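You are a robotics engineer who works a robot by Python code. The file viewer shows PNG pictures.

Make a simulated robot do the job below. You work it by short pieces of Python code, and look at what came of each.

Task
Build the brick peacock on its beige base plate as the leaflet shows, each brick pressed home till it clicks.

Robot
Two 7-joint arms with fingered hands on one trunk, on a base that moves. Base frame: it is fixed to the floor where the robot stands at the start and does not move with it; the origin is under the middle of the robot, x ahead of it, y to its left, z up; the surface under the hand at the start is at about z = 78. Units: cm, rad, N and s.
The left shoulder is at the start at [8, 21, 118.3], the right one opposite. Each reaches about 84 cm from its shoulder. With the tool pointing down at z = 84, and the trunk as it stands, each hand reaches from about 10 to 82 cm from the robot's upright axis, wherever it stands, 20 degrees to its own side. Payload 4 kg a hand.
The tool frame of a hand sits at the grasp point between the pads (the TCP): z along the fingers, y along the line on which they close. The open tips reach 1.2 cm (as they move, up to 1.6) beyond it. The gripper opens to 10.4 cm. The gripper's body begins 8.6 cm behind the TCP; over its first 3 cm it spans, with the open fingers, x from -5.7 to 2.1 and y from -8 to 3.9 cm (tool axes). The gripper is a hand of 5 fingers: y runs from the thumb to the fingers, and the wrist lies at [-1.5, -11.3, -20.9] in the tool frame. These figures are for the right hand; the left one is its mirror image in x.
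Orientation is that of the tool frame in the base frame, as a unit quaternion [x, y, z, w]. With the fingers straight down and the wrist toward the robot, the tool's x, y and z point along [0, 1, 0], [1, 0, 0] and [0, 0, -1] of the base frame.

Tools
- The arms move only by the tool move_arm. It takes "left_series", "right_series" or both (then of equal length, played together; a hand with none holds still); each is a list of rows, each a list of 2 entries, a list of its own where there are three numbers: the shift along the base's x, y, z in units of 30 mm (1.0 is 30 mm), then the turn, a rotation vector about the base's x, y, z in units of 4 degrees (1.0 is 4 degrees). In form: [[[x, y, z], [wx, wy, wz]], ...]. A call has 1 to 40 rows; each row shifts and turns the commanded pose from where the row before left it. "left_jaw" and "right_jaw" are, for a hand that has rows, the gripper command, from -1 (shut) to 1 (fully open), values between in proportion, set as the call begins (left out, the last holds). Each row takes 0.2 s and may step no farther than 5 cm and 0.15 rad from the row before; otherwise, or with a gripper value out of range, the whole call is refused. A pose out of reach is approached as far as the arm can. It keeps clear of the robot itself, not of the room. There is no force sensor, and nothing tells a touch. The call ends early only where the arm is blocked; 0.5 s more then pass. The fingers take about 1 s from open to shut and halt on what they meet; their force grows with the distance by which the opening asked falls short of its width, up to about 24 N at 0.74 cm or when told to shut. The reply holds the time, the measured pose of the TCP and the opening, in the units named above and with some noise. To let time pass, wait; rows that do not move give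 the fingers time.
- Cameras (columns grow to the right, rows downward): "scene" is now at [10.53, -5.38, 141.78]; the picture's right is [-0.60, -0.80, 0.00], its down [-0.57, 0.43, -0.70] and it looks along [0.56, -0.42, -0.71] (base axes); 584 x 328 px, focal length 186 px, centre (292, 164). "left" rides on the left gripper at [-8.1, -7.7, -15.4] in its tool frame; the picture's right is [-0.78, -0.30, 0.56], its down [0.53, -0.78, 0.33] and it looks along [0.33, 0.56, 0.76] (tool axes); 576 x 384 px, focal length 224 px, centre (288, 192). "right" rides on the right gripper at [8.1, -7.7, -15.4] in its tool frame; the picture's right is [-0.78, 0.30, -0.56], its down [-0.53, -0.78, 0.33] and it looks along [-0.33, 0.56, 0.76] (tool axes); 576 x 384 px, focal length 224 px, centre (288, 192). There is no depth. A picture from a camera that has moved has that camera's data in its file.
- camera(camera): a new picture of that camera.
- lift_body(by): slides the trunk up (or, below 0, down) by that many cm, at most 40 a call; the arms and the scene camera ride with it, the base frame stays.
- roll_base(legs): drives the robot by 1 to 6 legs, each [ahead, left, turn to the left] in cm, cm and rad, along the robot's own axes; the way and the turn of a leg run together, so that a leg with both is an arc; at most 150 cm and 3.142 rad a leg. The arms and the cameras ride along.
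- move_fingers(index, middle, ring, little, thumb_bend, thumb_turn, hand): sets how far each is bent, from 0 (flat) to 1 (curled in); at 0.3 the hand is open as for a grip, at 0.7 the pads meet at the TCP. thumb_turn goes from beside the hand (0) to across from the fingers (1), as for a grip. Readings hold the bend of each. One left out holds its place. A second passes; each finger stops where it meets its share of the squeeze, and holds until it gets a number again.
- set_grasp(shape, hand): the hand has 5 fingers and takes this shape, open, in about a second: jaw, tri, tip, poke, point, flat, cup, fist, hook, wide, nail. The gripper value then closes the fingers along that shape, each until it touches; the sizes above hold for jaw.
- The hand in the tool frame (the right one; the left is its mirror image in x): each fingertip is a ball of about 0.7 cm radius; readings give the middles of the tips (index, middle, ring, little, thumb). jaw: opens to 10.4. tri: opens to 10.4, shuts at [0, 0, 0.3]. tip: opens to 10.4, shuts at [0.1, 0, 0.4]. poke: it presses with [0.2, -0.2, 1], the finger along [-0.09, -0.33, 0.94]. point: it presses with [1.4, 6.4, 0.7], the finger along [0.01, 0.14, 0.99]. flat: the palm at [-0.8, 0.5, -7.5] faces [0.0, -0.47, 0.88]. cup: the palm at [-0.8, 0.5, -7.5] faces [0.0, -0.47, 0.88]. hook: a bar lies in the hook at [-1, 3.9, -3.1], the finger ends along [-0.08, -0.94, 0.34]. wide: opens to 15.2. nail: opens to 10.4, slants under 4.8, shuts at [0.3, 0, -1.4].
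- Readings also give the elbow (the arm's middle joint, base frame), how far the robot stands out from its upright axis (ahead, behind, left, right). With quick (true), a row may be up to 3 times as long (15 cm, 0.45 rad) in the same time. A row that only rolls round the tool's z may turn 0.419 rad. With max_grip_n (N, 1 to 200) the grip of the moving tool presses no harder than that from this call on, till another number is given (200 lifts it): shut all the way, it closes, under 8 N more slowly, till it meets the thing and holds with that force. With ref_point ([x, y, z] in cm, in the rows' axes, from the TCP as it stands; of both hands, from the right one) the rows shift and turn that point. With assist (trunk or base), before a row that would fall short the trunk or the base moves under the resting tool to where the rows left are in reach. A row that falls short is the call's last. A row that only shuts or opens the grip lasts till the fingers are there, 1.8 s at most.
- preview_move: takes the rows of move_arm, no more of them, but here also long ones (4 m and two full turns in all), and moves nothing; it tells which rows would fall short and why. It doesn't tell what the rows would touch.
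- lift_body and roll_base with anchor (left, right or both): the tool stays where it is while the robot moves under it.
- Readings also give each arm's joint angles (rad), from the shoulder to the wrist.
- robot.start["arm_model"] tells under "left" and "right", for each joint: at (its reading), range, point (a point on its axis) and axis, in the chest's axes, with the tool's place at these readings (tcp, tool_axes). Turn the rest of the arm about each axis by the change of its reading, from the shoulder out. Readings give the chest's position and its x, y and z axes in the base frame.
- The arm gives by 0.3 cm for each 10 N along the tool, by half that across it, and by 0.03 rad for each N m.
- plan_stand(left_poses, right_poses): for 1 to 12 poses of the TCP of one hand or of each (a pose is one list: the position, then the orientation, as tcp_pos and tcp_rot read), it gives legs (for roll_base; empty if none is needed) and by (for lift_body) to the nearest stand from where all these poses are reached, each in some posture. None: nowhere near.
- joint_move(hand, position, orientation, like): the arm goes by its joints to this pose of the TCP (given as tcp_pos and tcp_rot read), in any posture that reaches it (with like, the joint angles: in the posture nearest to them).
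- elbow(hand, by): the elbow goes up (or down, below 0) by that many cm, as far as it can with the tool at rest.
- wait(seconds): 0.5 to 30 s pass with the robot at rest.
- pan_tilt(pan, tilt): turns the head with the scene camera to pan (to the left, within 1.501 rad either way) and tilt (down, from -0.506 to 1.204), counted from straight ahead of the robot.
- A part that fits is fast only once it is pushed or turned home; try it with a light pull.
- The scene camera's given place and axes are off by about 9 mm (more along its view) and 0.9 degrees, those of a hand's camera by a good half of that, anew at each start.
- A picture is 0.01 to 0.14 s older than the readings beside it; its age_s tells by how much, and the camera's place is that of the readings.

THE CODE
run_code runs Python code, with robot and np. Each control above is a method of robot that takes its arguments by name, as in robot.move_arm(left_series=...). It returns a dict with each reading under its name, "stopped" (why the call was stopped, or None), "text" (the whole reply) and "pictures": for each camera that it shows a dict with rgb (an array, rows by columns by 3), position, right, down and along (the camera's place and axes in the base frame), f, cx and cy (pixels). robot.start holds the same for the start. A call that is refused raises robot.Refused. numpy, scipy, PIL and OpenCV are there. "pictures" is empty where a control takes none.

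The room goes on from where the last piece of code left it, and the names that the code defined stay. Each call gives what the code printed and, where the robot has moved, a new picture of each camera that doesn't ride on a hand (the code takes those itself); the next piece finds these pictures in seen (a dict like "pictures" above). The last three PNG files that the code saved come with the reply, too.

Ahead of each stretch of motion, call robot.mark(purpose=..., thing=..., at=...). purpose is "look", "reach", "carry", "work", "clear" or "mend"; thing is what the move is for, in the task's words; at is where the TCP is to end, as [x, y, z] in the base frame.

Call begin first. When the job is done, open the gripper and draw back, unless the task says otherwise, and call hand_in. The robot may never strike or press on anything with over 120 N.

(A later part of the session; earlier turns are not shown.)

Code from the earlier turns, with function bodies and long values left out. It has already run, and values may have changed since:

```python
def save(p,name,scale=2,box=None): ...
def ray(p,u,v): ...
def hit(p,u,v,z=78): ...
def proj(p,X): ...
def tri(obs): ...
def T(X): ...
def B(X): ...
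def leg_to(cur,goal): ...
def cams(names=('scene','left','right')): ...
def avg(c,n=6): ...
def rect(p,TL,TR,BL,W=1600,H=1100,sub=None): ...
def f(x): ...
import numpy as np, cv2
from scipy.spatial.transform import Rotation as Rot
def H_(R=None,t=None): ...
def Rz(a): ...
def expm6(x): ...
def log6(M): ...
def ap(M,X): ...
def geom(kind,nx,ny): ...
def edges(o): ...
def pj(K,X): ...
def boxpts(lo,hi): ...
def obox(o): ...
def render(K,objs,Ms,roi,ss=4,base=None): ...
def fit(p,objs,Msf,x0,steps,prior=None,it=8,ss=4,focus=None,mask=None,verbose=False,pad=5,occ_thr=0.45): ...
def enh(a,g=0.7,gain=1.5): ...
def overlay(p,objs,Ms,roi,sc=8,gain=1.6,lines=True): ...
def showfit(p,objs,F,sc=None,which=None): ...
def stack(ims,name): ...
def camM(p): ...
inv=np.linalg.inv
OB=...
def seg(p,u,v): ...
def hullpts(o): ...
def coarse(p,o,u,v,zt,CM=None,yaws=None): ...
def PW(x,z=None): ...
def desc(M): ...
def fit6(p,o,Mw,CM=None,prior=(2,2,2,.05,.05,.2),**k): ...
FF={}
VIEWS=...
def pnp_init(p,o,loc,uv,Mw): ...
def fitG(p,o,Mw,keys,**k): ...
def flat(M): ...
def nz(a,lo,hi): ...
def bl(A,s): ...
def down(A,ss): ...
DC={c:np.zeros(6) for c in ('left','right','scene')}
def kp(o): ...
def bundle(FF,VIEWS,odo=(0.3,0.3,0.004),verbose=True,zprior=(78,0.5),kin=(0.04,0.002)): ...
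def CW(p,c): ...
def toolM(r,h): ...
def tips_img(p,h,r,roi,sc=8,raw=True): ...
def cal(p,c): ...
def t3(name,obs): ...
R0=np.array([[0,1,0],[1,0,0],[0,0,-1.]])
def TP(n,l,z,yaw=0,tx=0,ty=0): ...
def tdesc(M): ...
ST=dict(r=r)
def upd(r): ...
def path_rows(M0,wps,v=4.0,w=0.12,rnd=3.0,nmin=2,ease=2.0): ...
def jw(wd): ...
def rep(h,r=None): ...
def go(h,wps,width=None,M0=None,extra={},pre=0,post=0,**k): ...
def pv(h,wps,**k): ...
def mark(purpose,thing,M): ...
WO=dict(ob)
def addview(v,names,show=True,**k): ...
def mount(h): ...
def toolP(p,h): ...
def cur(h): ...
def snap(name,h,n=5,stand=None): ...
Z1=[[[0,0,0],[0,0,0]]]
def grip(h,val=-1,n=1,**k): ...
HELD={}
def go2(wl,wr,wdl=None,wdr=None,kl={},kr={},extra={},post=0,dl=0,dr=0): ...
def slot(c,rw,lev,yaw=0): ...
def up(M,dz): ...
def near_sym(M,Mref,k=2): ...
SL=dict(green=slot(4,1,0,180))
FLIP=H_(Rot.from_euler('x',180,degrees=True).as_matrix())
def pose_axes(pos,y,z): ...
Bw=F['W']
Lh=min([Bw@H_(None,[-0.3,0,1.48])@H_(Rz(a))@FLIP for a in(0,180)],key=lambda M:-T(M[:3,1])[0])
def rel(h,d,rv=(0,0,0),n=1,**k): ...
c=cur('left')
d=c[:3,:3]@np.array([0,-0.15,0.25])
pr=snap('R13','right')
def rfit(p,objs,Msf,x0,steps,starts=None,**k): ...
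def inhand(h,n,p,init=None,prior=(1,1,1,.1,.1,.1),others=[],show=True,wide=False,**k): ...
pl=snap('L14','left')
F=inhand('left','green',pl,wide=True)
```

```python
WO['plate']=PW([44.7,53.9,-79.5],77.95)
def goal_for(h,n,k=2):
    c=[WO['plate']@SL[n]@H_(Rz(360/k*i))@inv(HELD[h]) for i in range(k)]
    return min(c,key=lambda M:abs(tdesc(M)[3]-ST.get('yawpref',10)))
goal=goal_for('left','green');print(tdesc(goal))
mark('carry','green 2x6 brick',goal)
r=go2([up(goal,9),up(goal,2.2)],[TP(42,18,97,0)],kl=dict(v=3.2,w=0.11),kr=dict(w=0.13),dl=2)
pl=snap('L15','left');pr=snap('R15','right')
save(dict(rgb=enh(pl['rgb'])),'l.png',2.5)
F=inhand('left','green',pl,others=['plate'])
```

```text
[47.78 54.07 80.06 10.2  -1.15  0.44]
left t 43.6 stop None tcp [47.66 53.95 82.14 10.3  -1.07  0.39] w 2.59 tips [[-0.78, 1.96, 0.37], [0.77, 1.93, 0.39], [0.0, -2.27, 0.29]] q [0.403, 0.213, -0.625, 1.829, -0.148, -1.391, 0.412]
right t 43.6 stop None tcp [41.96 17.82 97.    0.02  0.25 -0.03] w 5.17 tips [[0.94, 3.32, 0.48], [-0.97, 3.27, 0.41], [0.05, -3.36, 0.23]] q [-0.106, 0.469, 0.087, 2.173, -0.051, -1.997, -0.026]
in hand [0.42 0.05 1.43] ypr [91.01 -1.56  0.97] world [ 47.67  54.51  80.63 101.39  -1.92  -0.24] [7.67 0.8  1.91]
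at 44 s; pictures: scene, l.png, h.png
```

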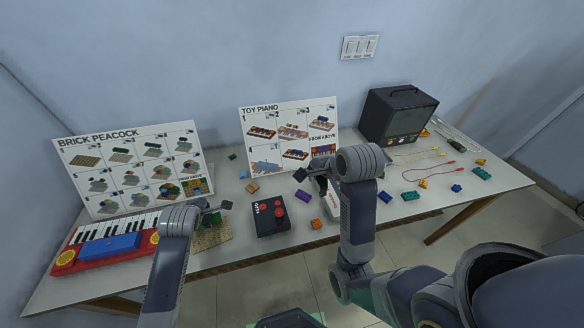

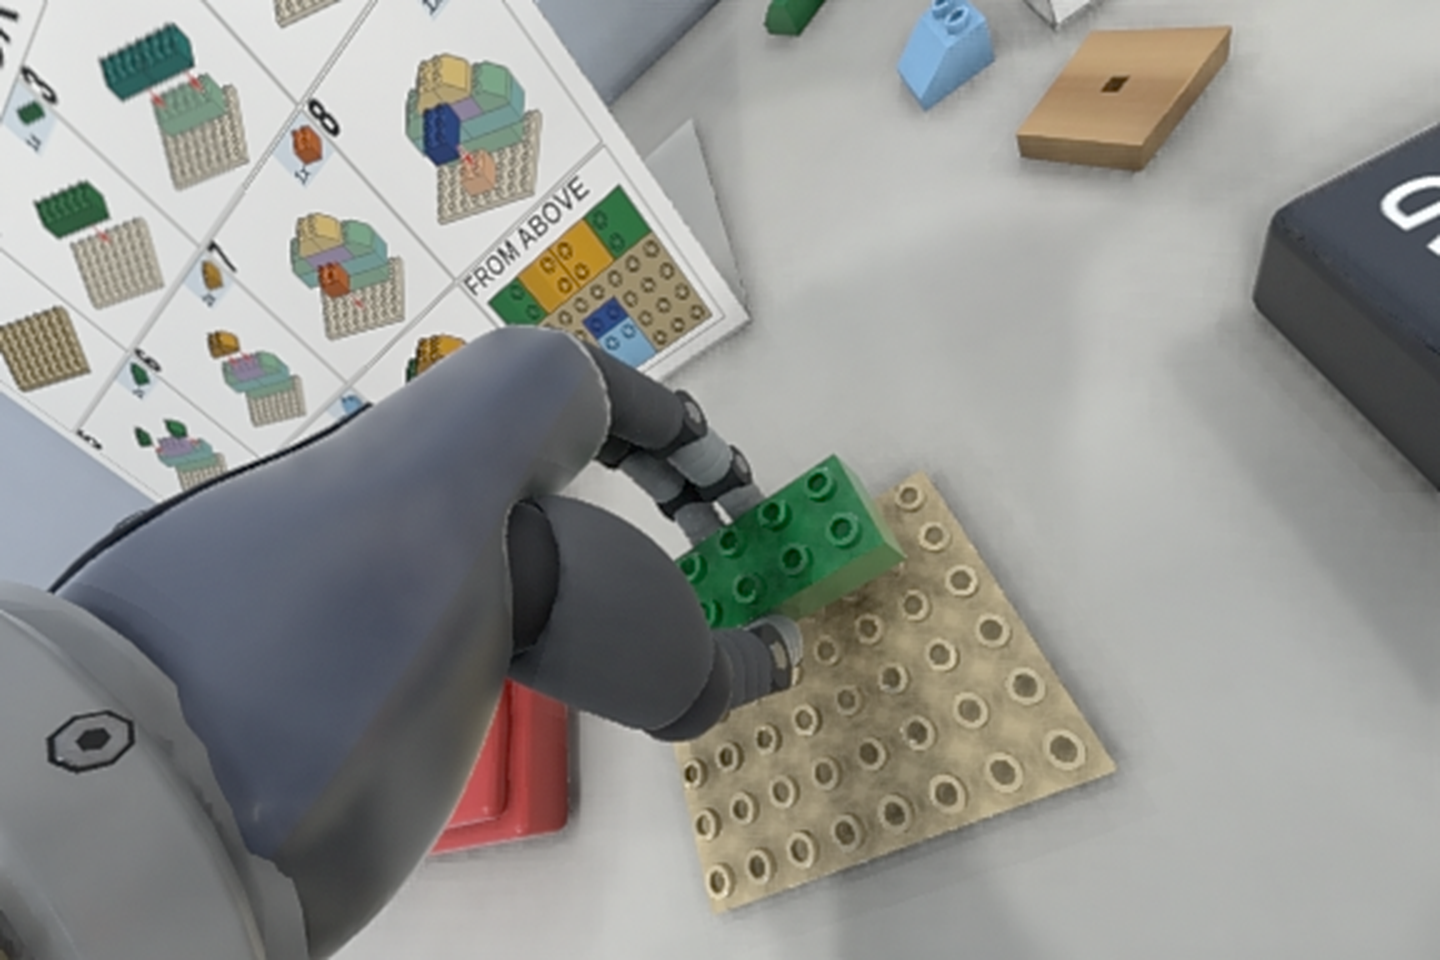

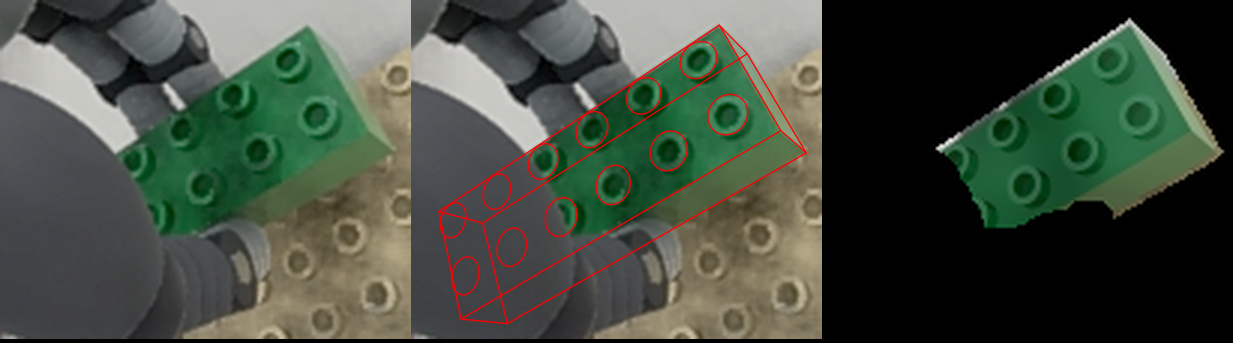

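```python
BUILT=[]
def fit_struct(p,h,held=None,dof6=True,show=True,wide=False,tilt=0.02,**k):
    Ci=inv(CW(p,h));names=['plate']+BUILT;objs=[OB[n] for n in names];loc=[np.eye(4)]+[SL[n] for n in BUILT]
    M0=Ci@WO['plate'];ex=[]
    if held: objs=objs+[OB[held]];ex=[inv(mount(h)@expm6(DC[h]))@HELD[h]]
    st=[np.zeros(6)]+([np.r_[a,b,0,0,0,0] for a,b in((.35,0),(-.35,0),(0,.35),(0,-.35))] if wide else [])
    F=rfit(p,objs,lambda x:[M0@expm6(x)@A for A in loc]+ex,np.zeros(6),[.03,.03,.04,.008,.008,.008],starts=st,prior=(2,2,2,tilt,tilt,.2),focus=list(range(len(names))),ss=3,**k)
    F['W']=CW(p,h)@F['Ms'][0];print('plate',desc(F['W']),F['rms'])
    if show: stack([showfit(p,objs,F)],'f.png')
    return F
def relerr(h,n,Fs,k=2):
    Mb=inv(Fs['Ms'][0])@inv(mount(h)@expm6(DC[h]))@HELD[h]
    S_=near_sym(SL[n],Mb,k) if k>1 else SL[n]
    e=np.r_[Mb[:3,3]-S_[:3,3],Rot.from_matrix(Mb[:3,:3]@S_[:3,:3].T).as_rotvec(degrees=True)]
    print('brick off its slot (plate axes: right, back, up; deg):',e);return e,S_
Fs=fit_struct(pl,'left',held='green');FF['L15','plate#2']=Fs
e,S_=relerr('left','green',Fs)
H15=HELD['left'].copy()
L14=VIEWS['L14'][0]
F14=inhand('left','green',L14,show=False);e2,_=relerr('left','green',Fs);H14=HELD['left'].copy()
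roi=(265,175,370,260)
stack([np.hstack([overlay(q,[OB['green']],F14['Ms'],roi,8,gain=1.8) for q in(L14,pl)])],'h.png')
```

```text
plate [ 44.75  53.97  77.76 -80.03  -0.02   0.25] [11.1   1.04  0.6 ]
brick off its slot (plate axes: right, back, up; deg): [-0.03 -0.22  2.27 -0.03  1.95  1.41]
in hand [0.39 0.1  1.52] ypr [90.3   0.43  1.18] world [  46.1    44.16  102.2   -36.24   87.87 -123.76] [9.7  0.71 2.06]
brick off its slot (plate axes: right, back, up; deg): [ 0.   -0.16  2.18 -0.22 -0.03  0.67]
at 44 s; pictures: f.png, h.png
```

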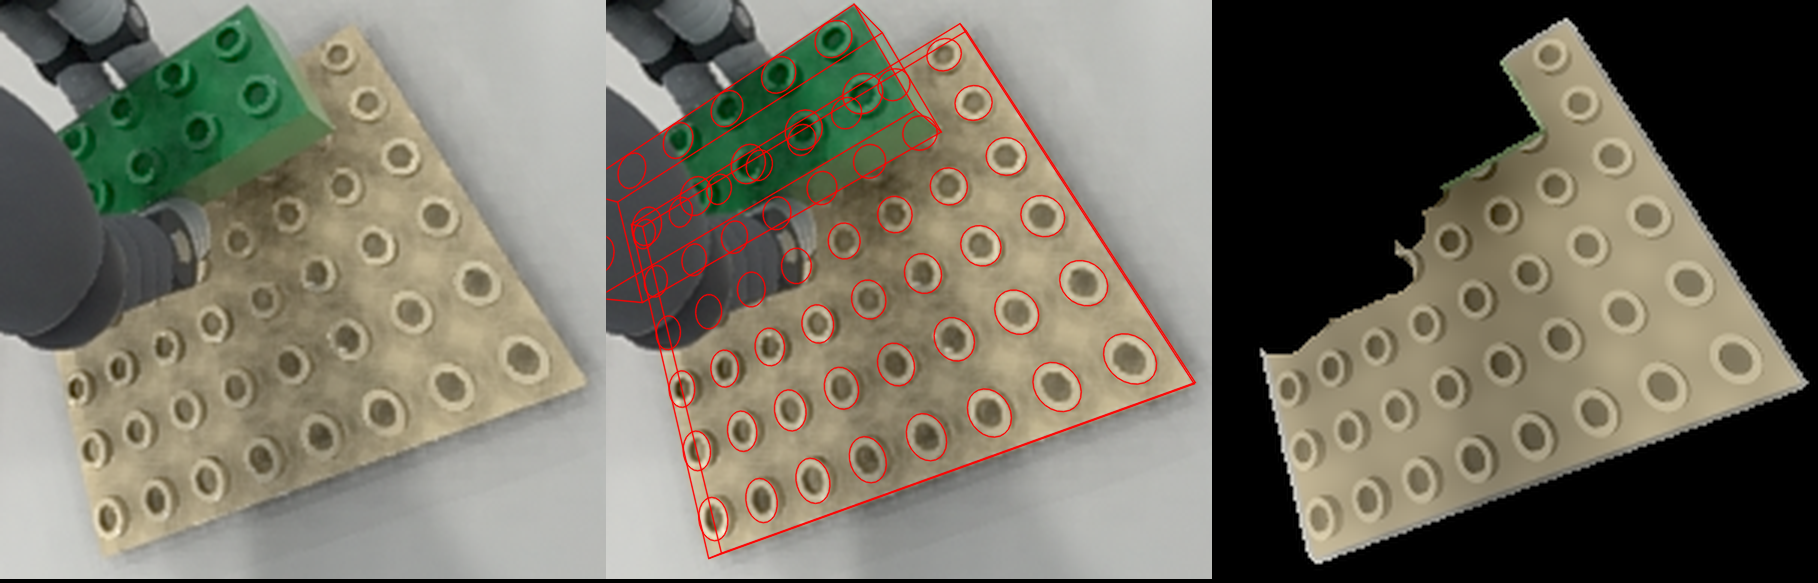

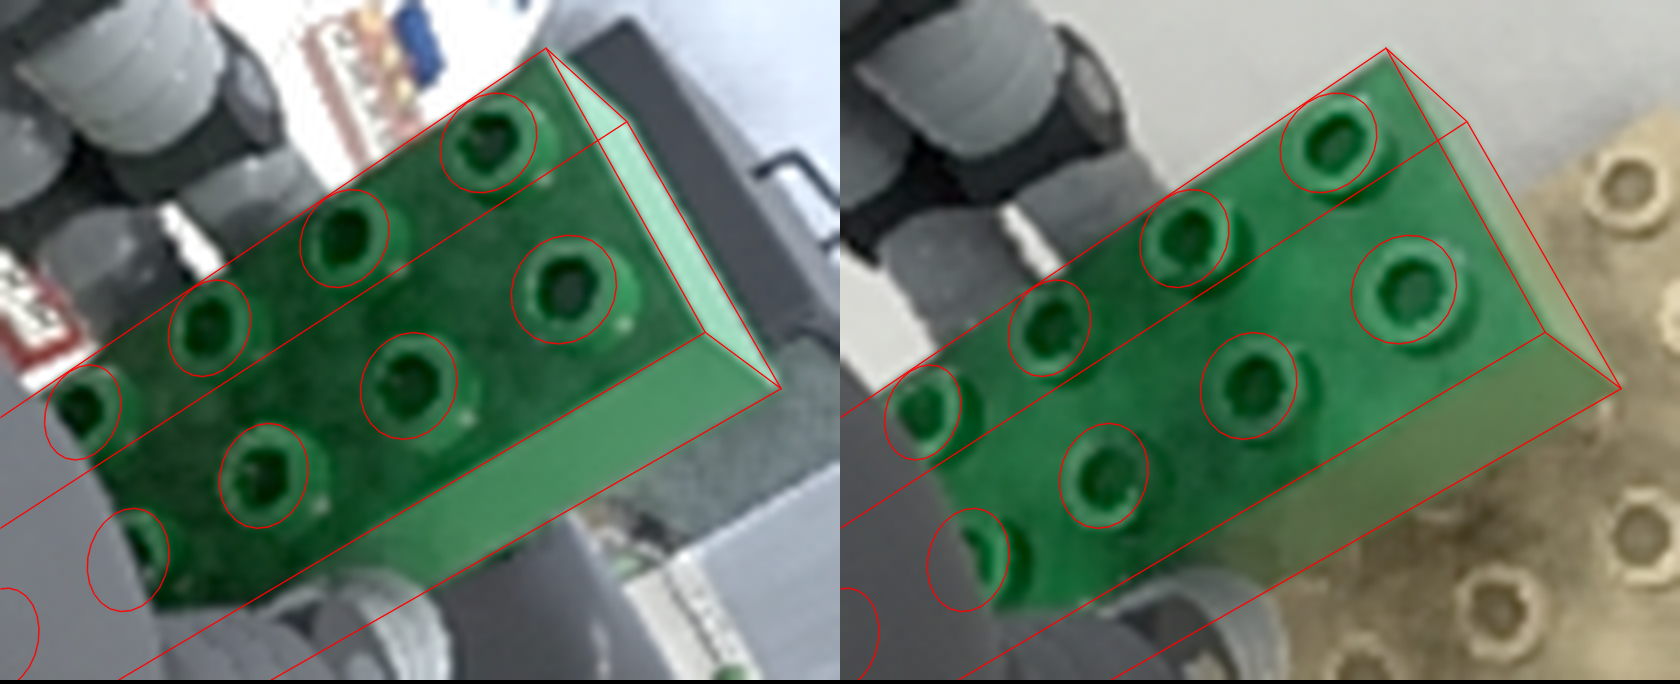

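```python
def blend(A,Bm,t): return A@expm6(t*log6(inv(A)@Bm))
HELD['left']=blend(H14,H15,0.25)
e,S_=relerr('left','green',Fs);WO['plate']=Fs['W']
goal=WO['plate']@S_@inv(HELD['left']);print(tdesc(goal),tdesc(toolP(pl,'left')))
r=go('left',[up(goal,1.2),up(goal,0.65)],M0=toolP(pl,'left'),v=0.8,rnd=0.3)
pl=snap('L16','left');Fs=fit_struct(pl,'left',held='green');e,S_=relerr('left','green',Fs)
print(tdesc(toolP(pl,'left')))
```

```text
brick off its slot (plate axes: right, back, up; deg): [-0.   -0.17  2.2  -0.17  0.47  0.86]
[47.84 54.11 79.87  9.49 -1.38 -0.08] [47.67 54.07 82.06 10.34 -1.21  0.38]
left t 44.7 stop None tcp [47.78 53.99 80.6   9.43 -1.34 -0.11] w 2.59 tips [[-0.78, 1.96, 0.37], [0.77, 1.93, 0.39], [0.0, -2.27, 0.29]] q [0.417, 0.182, -0.618, 1.798, -0.14, -1.321, 0.387]
plate [ 44.78  54.06  77.8  -80.04   0.13   0.06] [11.35  1.08  0.61]
brick off its slot (plate axes: right, back, up; deg): [ 0.04 -0.03  0.71  0.11 -0.17 -0.03]
[47.85 54.16 80.61  9.46 -1.3  -0.1 ]
at 45 s; pictures: scene, f.png
```

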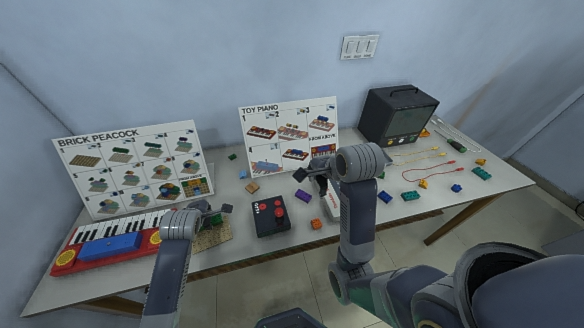

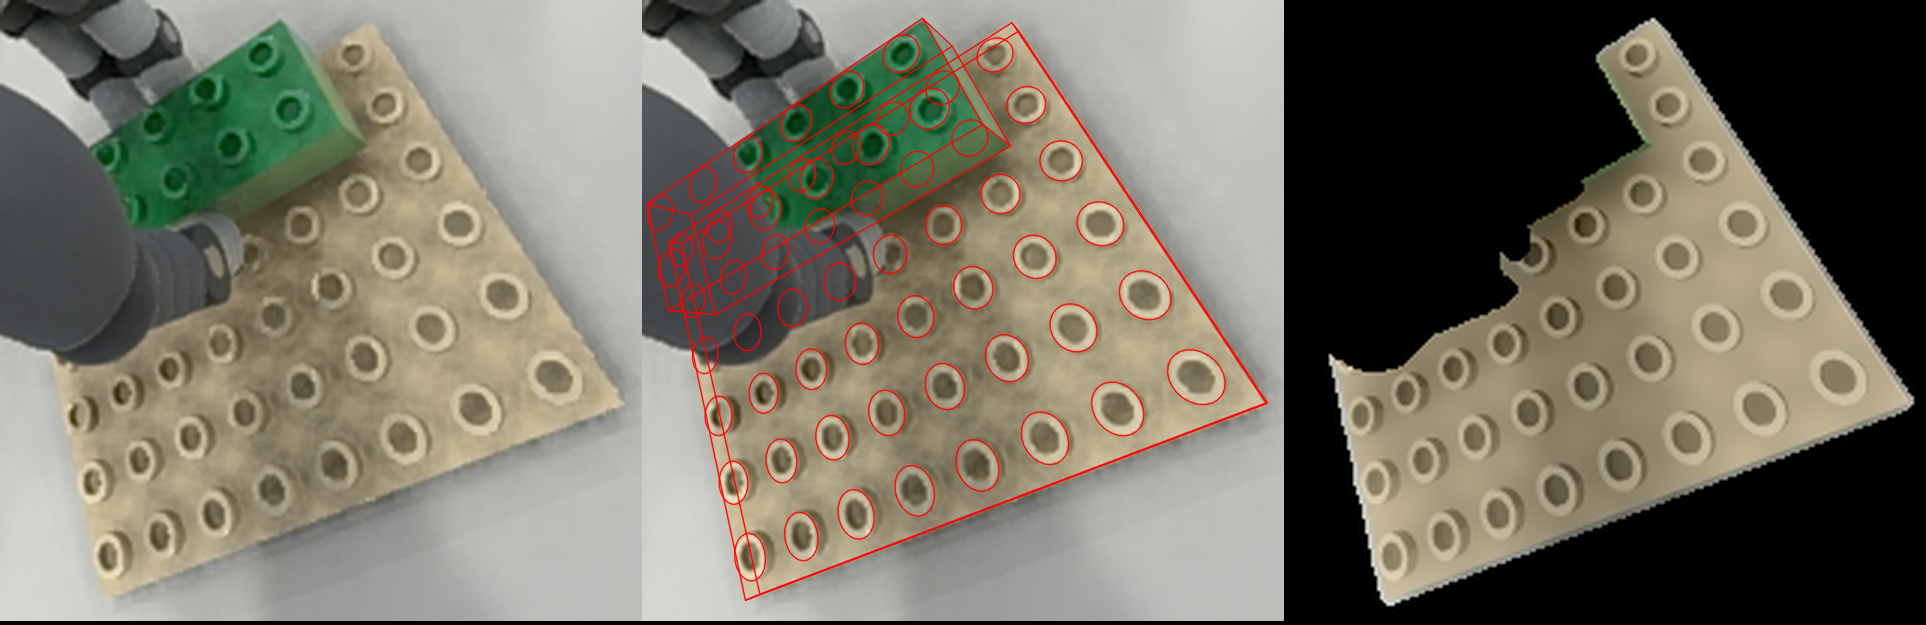

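```python
def pdir(v): return WO['plate'][:3,:3]@np.array(v,float)
def check(h,n,name,k=2,show=True,others=None,prior=(1,1,1,.03,.03,.05),wide=False):
    p=snap(name,h);Fs=fit_struct(p,h,held=n,show=False);WO['plate']=Fs['W']
    for b in BUILT: WO[b]=WO['plate']@SL[b]
    F=inhand(h,n,p,others=['plate']+BUILT,prior=prior,show=show,wide=wide);e,S_=relerr(h,n,Fs,k);print('tool',tdesc(toolP(p,h)));return p,Fs,e,S_
WO['plate']=Fs['W'];HG=HELD['left'].copy()
mark('work','green 2x6 brick',goal)
r=rel('left',pdir([-0.03,0.03,0])+[0,0,-0.78],n=3)
pl,Fs,e,S_=check('left','green','L17')
```

```text
left t 45.5 stop None tcp [47.93 54.04 80.38  9.33 -1.7  -0.14] w 2.61 tips [[-0.78, 1.96, 0.37], [0.77, 1.93, 0.39], [-0.1, -2.27, 0.23]] q [0.419, 0.176, -0.616, 1.787, -0.141, -1.302, 0.386]
plate [ 44.81  53.97  77.85 -80.06   0.04   0.07] [10.52  1.    0.57]
in hand [0.45 0.07 1.45] ypr [91.07 -1.53  0.91] world [ 47.98  54.6   78.8  100.53  -1.34  -0.63] [7.19 0.77 1.86]
brick off its slot (plate axes: right, back, up; deg): [-0.08  0.03  0.34  0.56  1.31  0.59]
tool [47.94 54.14 80.25  9.43 -1.55 -0.16]
at 46 s; pictures: scene, h.png
```

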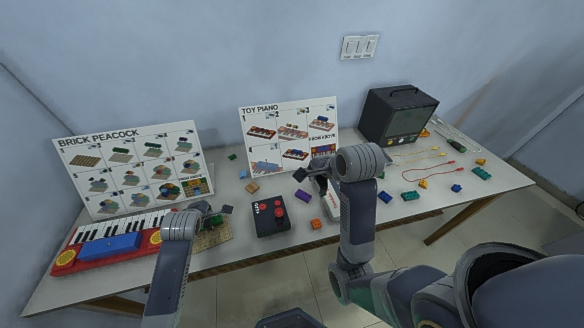

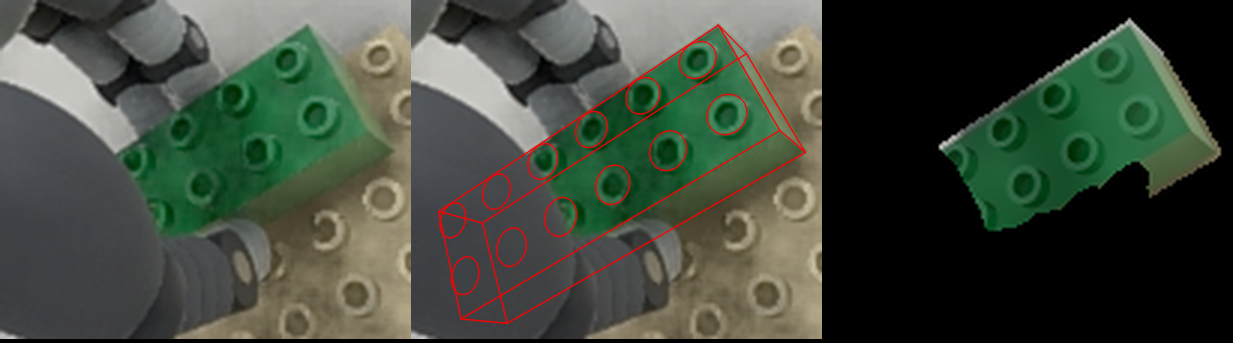

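```python
r=upd(robot.move_arm(left_series=Z1*2+[[[0,0,-0.7/9],[0,0,0]]]*3,left_jaw=-1,max_grip_n=16));rep('left')
pl,Fs,e,S_=check('left','green','L18')
```

```text
left t 46.7 stop None tcp [47.75 54.02 80.23  9.33 -1.5  -0.3 ] w 2.63 tips [[-0.82, 1.88, 0.42], [0.95, 1.91, 0.31], [0.0, -2.23, 0.33]] q [0.417, 0.182, -0.614, 1.778, -0.134, -1.3, 0.386]
plate [ 44.84  53.93  77.99 -80.16   0.04   0.22] [11.04  1.04  0.58]
in hand [0.51 0.07 1.42] ypr [91.14 -1.73  0.27] world [ 48.02  54.56  78.93 100.5   -1.42  -1.25] [7.15 0.81 1.8 ]
brick off its slot (plate axes: right, back, up; deg): [-0.08  0.04  0.33  1.02  1.38  0.65]
tool [47.99 54.05 80.35  9.33 -1.52 -0.28]
at 47 s; pictures: scene, h.png
```

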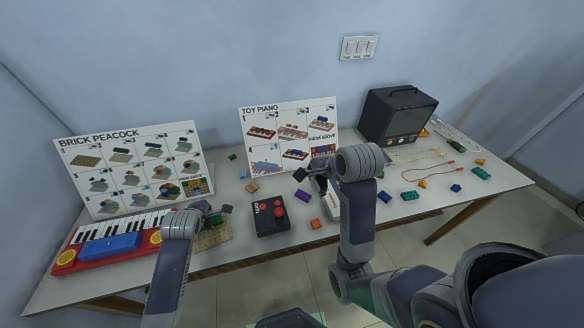

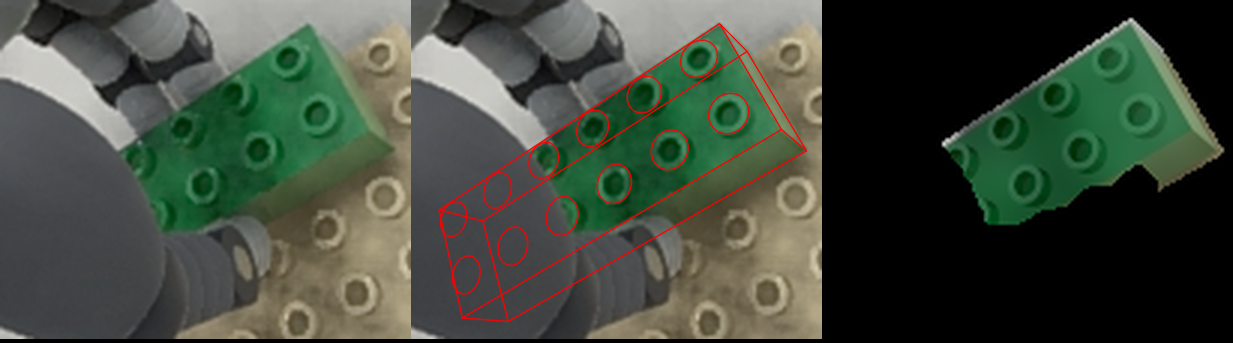

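```python
print(ST['r']['text'])
def seat(p,h,n,Fs,S_,x0=(0,0,0.2),free=(1,1,1),show=True,extra=[]):
    names=['plate']+[b for b in BUILT if b!=n];objs=[OB[n]]+[OB[b] for b in names];M=Fs['Ms'][0];Mo=[M]+[M@SL[b] for b in names[1:]]
    F=rfit(p,objs,lambda x:[M@H_(None,x)@S_]+Mo,np.array(x0,float),[.03,.03,.03],prior=[1 if f else 1e-4 for f in free],focus=[0])
    print('seat',n,F['x'],F['sd'],F['rms'])
    if show: stack([showfit(p,objs,F,which=[0])],'h.png')
    return F
F=seat(pl,'left','green',Fs,S_);F=seat(pl,'left','green',Fs,S_,free=(0,0,1))
roi=(265,165,400,290)
stack([np.hstack([overlay(VIEWS[v][0],[],[],roi,6,gain=2) for v in('L16','L18')])],'l.png')
```

```text
time: 46.7
left_tcp_pos: [72.06, -2.36, 80.23]
left_tcp_rot: [0.91, 0.414, 0.003, 0.013]
left_gripper_width: 2.63
left_shape: tri
left_bend: [0.61, 0.62, 1.0, 1.0, 0.59, 1.0]
left_fingertips: [[-0.82, 1.88, 0.42], [0.95, 1.91, 0.31], [2.48, -0.39, -6.51], [3.68, -0.63, -6.93], [0.0, -2.23, 0.33]]
left_joint angles: [0.417, 0.182, -0.614, 1.778, -0.134, -1.3, 0.386]
left_elbow: [52.27, 31.0, 88.33]
right_tcp_pos: [40.31, -21.07, 97.02]
right_tcp_rot: [0.94, 0.34, 0.0, -0.001]
right_gripper_width: 5.17
right_shape: tri
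right_bend: [0.49, 0.5, 0.95, 0.96, 0.51, 1.0]
right_fingertips: [[0.94, 3.32, 0.48], [-0.97, 3.27, 0.41], [-2.42, -0.68, -5.53], [-3.56, -0.91, -6.09], [0.05, -3.36, 0.23]]
right_joint angles: [-0.108, 0.471, 0.087, 2.168, -0.051, -1.995, -0.026]
right_elbow: [24.52, -2.74, 90.93]
left joints allow a turn about the tool's z of: [3.665, -1.396]
trunk travel left (down, up): [-55.8, 28.2]
robot x, y, heading: [27.22, 25.08, -0.884]
stands out: [55.2, 27.0, 29.4, 28.2]
chest position: [27.09, 24.7, 118.44]
chest axes: [[0.6349, -0.7726, 0.0004], [0.7726, 0.6349, 0.0006], [-0.0008, -0.0001, 1.0]]
head pan, tilt: [-0.25, 0.798]
seat green [-0.   -0.01  0.36] [0.   0.01 0.01] [7.07 0.82 1.74]
seat green [-0.   -0.    0.34] [0. 0. 0.] [7.22 0.82 1.76]
at 47 s; pictures: h.png, l.png
```

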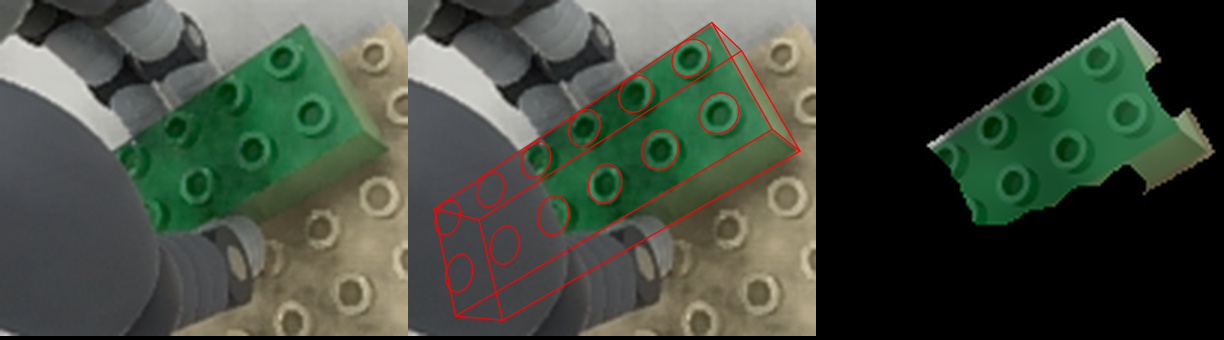

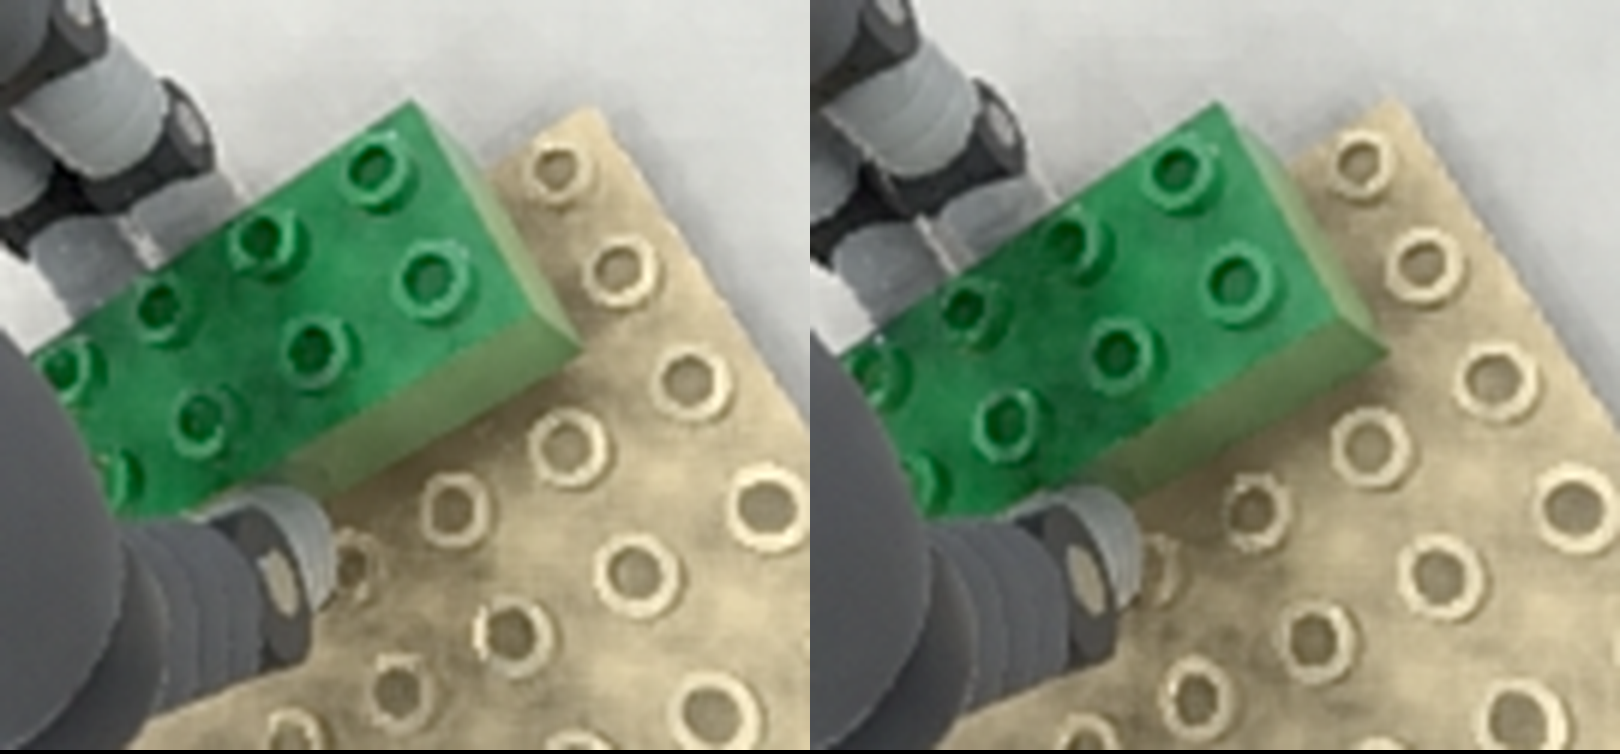

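```python
r=upd(robot.move_arm(left_series=Z1*1+[[[0,0,-0.6/9],[0,0,0]]]*3,left_jaw=-1,max_grip_n=24));rep('left');print(r['chest position'],r['chest axes'])
pl,Fs,e,S_=check('left','green','L19',show=False);F=seat(pl,'left','green',Fs,S_)
```

```text
left t 47.7 stop None tcp [47.86 53.92 80.2   9.44 -1.6  -0.35] w 2.47 tips [[-0.85, 1.84, 0.45], [0.93, 1.78, 0.28], [0.0, -2.23, 0.33]] q [0.415, 0.183, -0.613, 1.773, -0.133, -1.297, 0.387]
[26.95, 24.87, 118.29] [[0.6349, -0.7726, 0.0013], [0.7726, 0.6349, 0.0009], [-0.0015, 0.0005, 1.0]]
plate [ 44.86  53.93  77.99 -80.18   0.09   0.27] [11.26  1.06  0.61]
in hand [0.51 0.08 1.37] ypr [91.14 -2.01  0.76] world [ 48.03  54.57  78.93 100.59  -1.59  -0.76] [7.26 0.79 1.91]
brick off its slot (plate axes: right, back, up; deg): [-0.09  0.04  0.33  0.48  1.51  0.76]
tool [48.   54.05 80.3   9.41 -1.53 -0.39]
seat green [ 0.01 -0.01  0.37] [0.   0.01 0.01] [7.01 0.76 1.88]
at 48 s; pictures: scene, h.png
```

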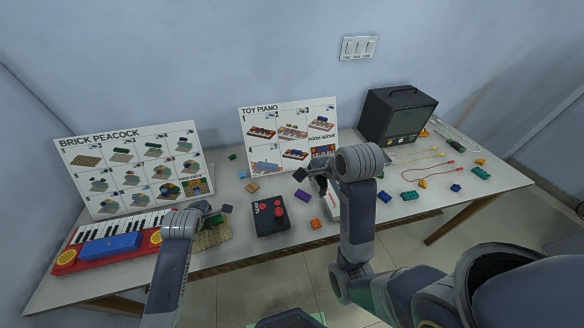

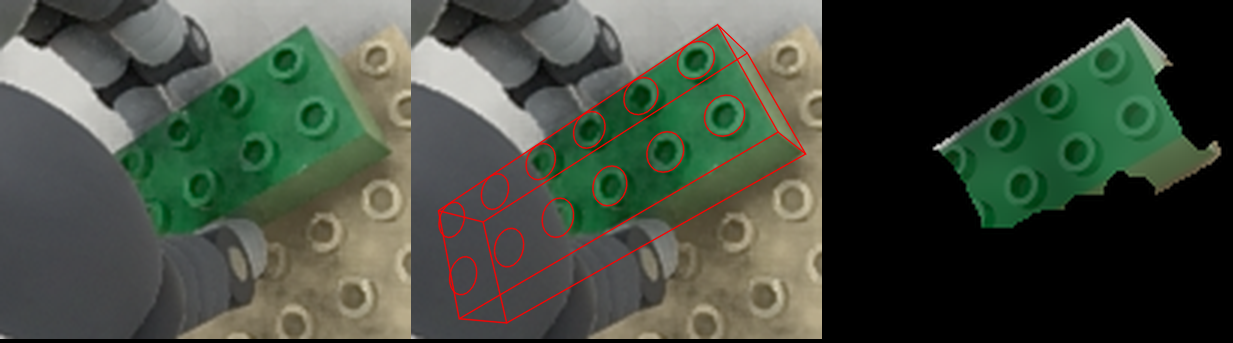

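```python
r=upd(robot.move_arm(left_series=[[[0,0,-0.6/9],[0,0,0]]]*3+Z1*2));rep('left');print(r['chest position'],r['chest axes'])
pl,Fs,e,S_=check('left','green','L20',show=False);F=seat(pl,'left','green',Fs,S_)
stack([np.hstack([overlay(VIEWS[v][0],[],[],roi,6,gain=2) for v in('L17','L20')])],'l.png')
```

```text
left t 48.8 stop None tcp [47.86 53.92 80.18  9.44 -1.51 -0.56] w 2.51 tips [[-0.85, 1.84, 0.45], [0.93, 1.78, 0.28], [-0.04, -2.18, 0.22]] q [0.415, 0.185, -0.611, 1.77, -0.129, -1.295, 0.386]
[26.83, 24.84, 118.39] [[0.6348, -0.7726, 0.0025], [0.7726, 0.6348, 0.0013], [-0.0025, 0.0011, 1.0]]
plate [ 44.77  53.86  77.84 -80.09   0.08   0.12] [11.43  1.08  0.62]
in hand [0.52 0.06 1.32] ypr [91.22 -2.34  0.97] world [ 47.92  54.5   78.79 100.73  -1.8   -0.37] [7.14 0.8  1.93]
brick off its slot (plate axes: right, back, up; deg): [-0.09  0.01  0.34  0.23  1.72  0.81]
tool [47.92 53.98 80.11  9.46 -1.35 -0.52]
seat green [-0.01  0.01  0.33] [0.   0.01 0.01] [7.   0.79 1.91]
at 49 s; pictures: scene, h.png, l.png
```

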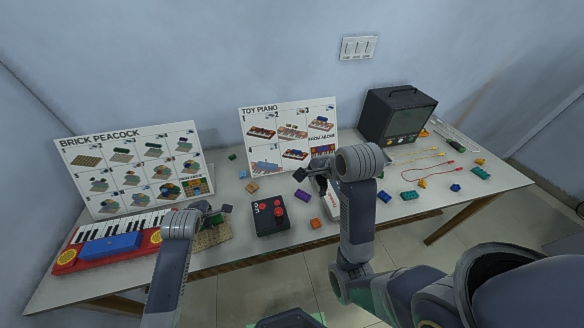

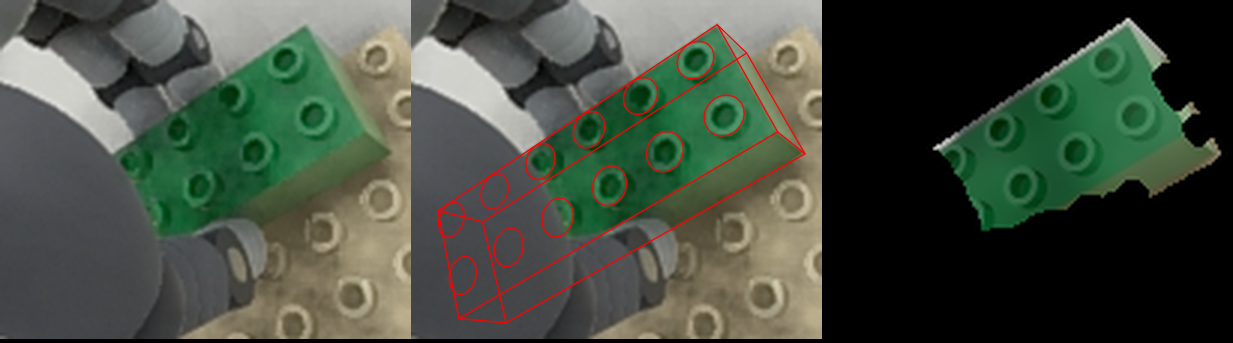

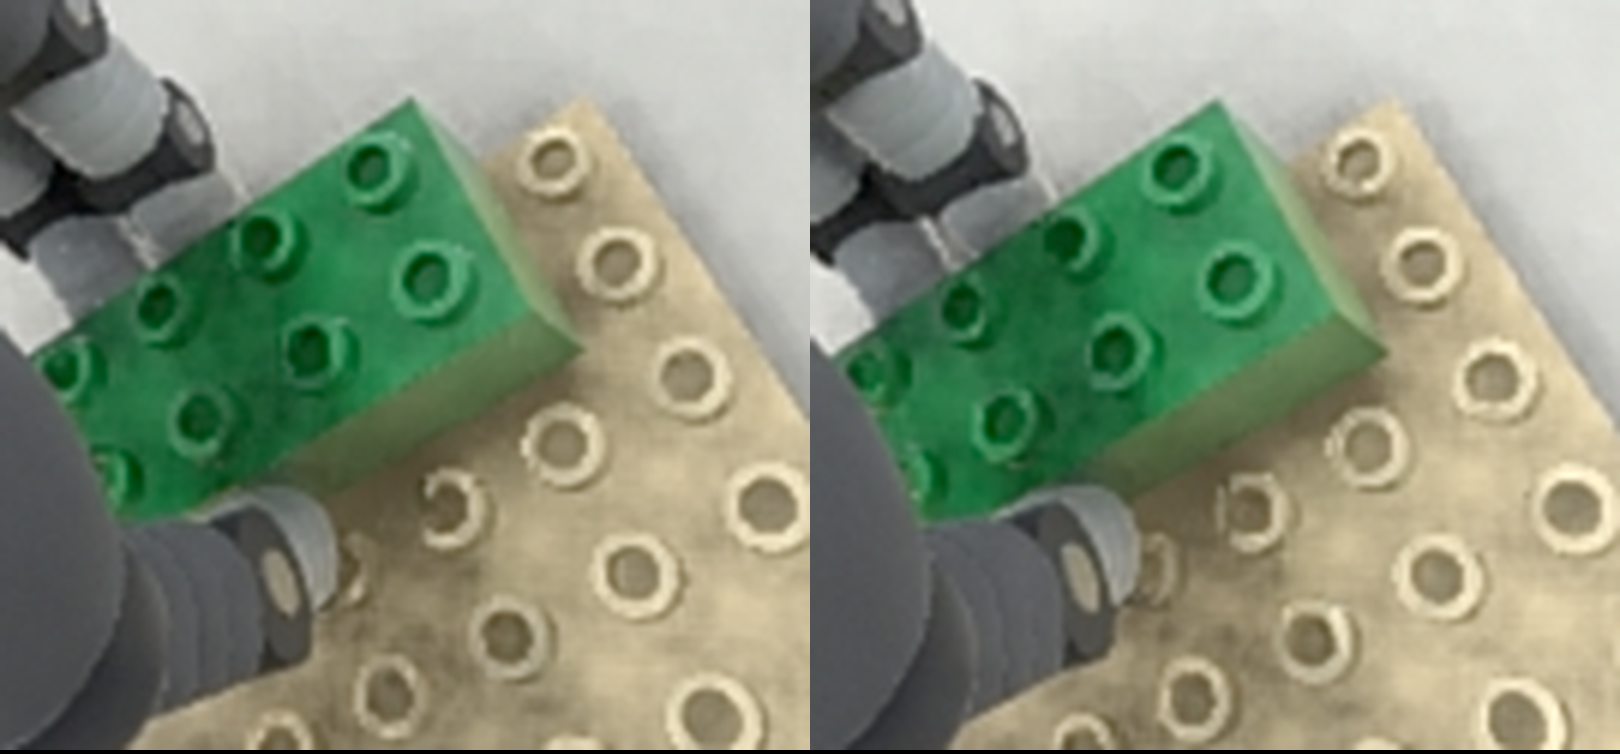

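```python
r=rel('left',[0,0,2.0],n=3);print(r['chest axes'])
pl,Fs,e,S_=check('left','green','L21',show=False);F=seat(pl,'left','green',Fs,S_,show=False)
r=upd(robot.move_arm(left_series=Z1*3+[[[0,0,d/3],[0,0,0]] for d in(.4,.9,1.0,.7)],left_jaw=jw(4.3)));rep('left')
pl=snap('L22','left');WO['green']=WO['plate']@H_(None,[0,0,.3])@S_
SL0=dict(SL);SL['green']=H_(None,[0,0,.3])@S_;BUILT=['green'];Fs=fit_struct(pl,'left',show=False);BUILT=[];SL['green']=S_;WO['plate']=Fs['W']
F=seat(pl,'left','green',Fs,S_)
F6=fit6(pl,OB['green'],WO['plate']@H_(None,F['x'])@S_,CM=CW(pl,'left'));print(log6(inv(WO['plate']@S_)@F6['W'])*[1,1,1,57,57,57])
stack([tips_img(pl,'left',pl['r'],(240,160,420,330),6,raw=False)],'l.png')
```

```text
left t 49.9 stop None tcp [47.83 53.91 80.21  9.58 -1.23 -0.06] w 2.34 tips [[-0.92, 1.92, 0.36], [0.91, 1.92, 0.3], [-0.04, -2.18, 0.22]] q [0.41, 0.176, -0.611, 1.789, -0.143, -1.307, 0.389]
[[0.6348, -0.7727, -0.002], [0.7727, 0.6348, 0.0], [0.0013, -0.0016, 1.0]]
plate [ 44.8   53.91  77.95 -80.16   0.08   0.43] [10.69  1.01  0.6 ]
in hand [0.53 0.09 1.37] ypr [91.17 -2.14  0.8 ] world [ 47.97  54.56  78.89 100.71  -1.95  -0.58] [6.84 0.74 1.87]
brick off its slot (plate axes: right, back, up; deg): [-0.11  0.04  0.32  0.14  1.88  0.86]
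tool [47.93 54.03 80.26  9.5  -1.39 -0.16]
seat green [-0.01  0.03  0.31] [0.   0.01 0.01] [6.47 0.73 1.85]
left t 52.6 stop None tcp [47.83 54.07 83.02  9.43 -1.34 -0.11] w 4.3 tips [[-0.86, 2.8, 0.35], [0.94, 2.81, 0.36], [-0.04, -2.98, 0.25]] q [0.393, 0.227, -0.604, 1.843, -0.122, -1.405, 0.389]
plate [ 44.75  53.83  77.89 -80.29  -0.15   0.33] [10.11  0.96  0.91]
seat green [-0.01  0.02  0.29] [0.   0.01 0.01] [6.58 0.72 1.72]
[ 0.05  0.02  0.32  0.66 -0.99  0.46]
at 53 s; pictures: scene, h.png, l.png
```

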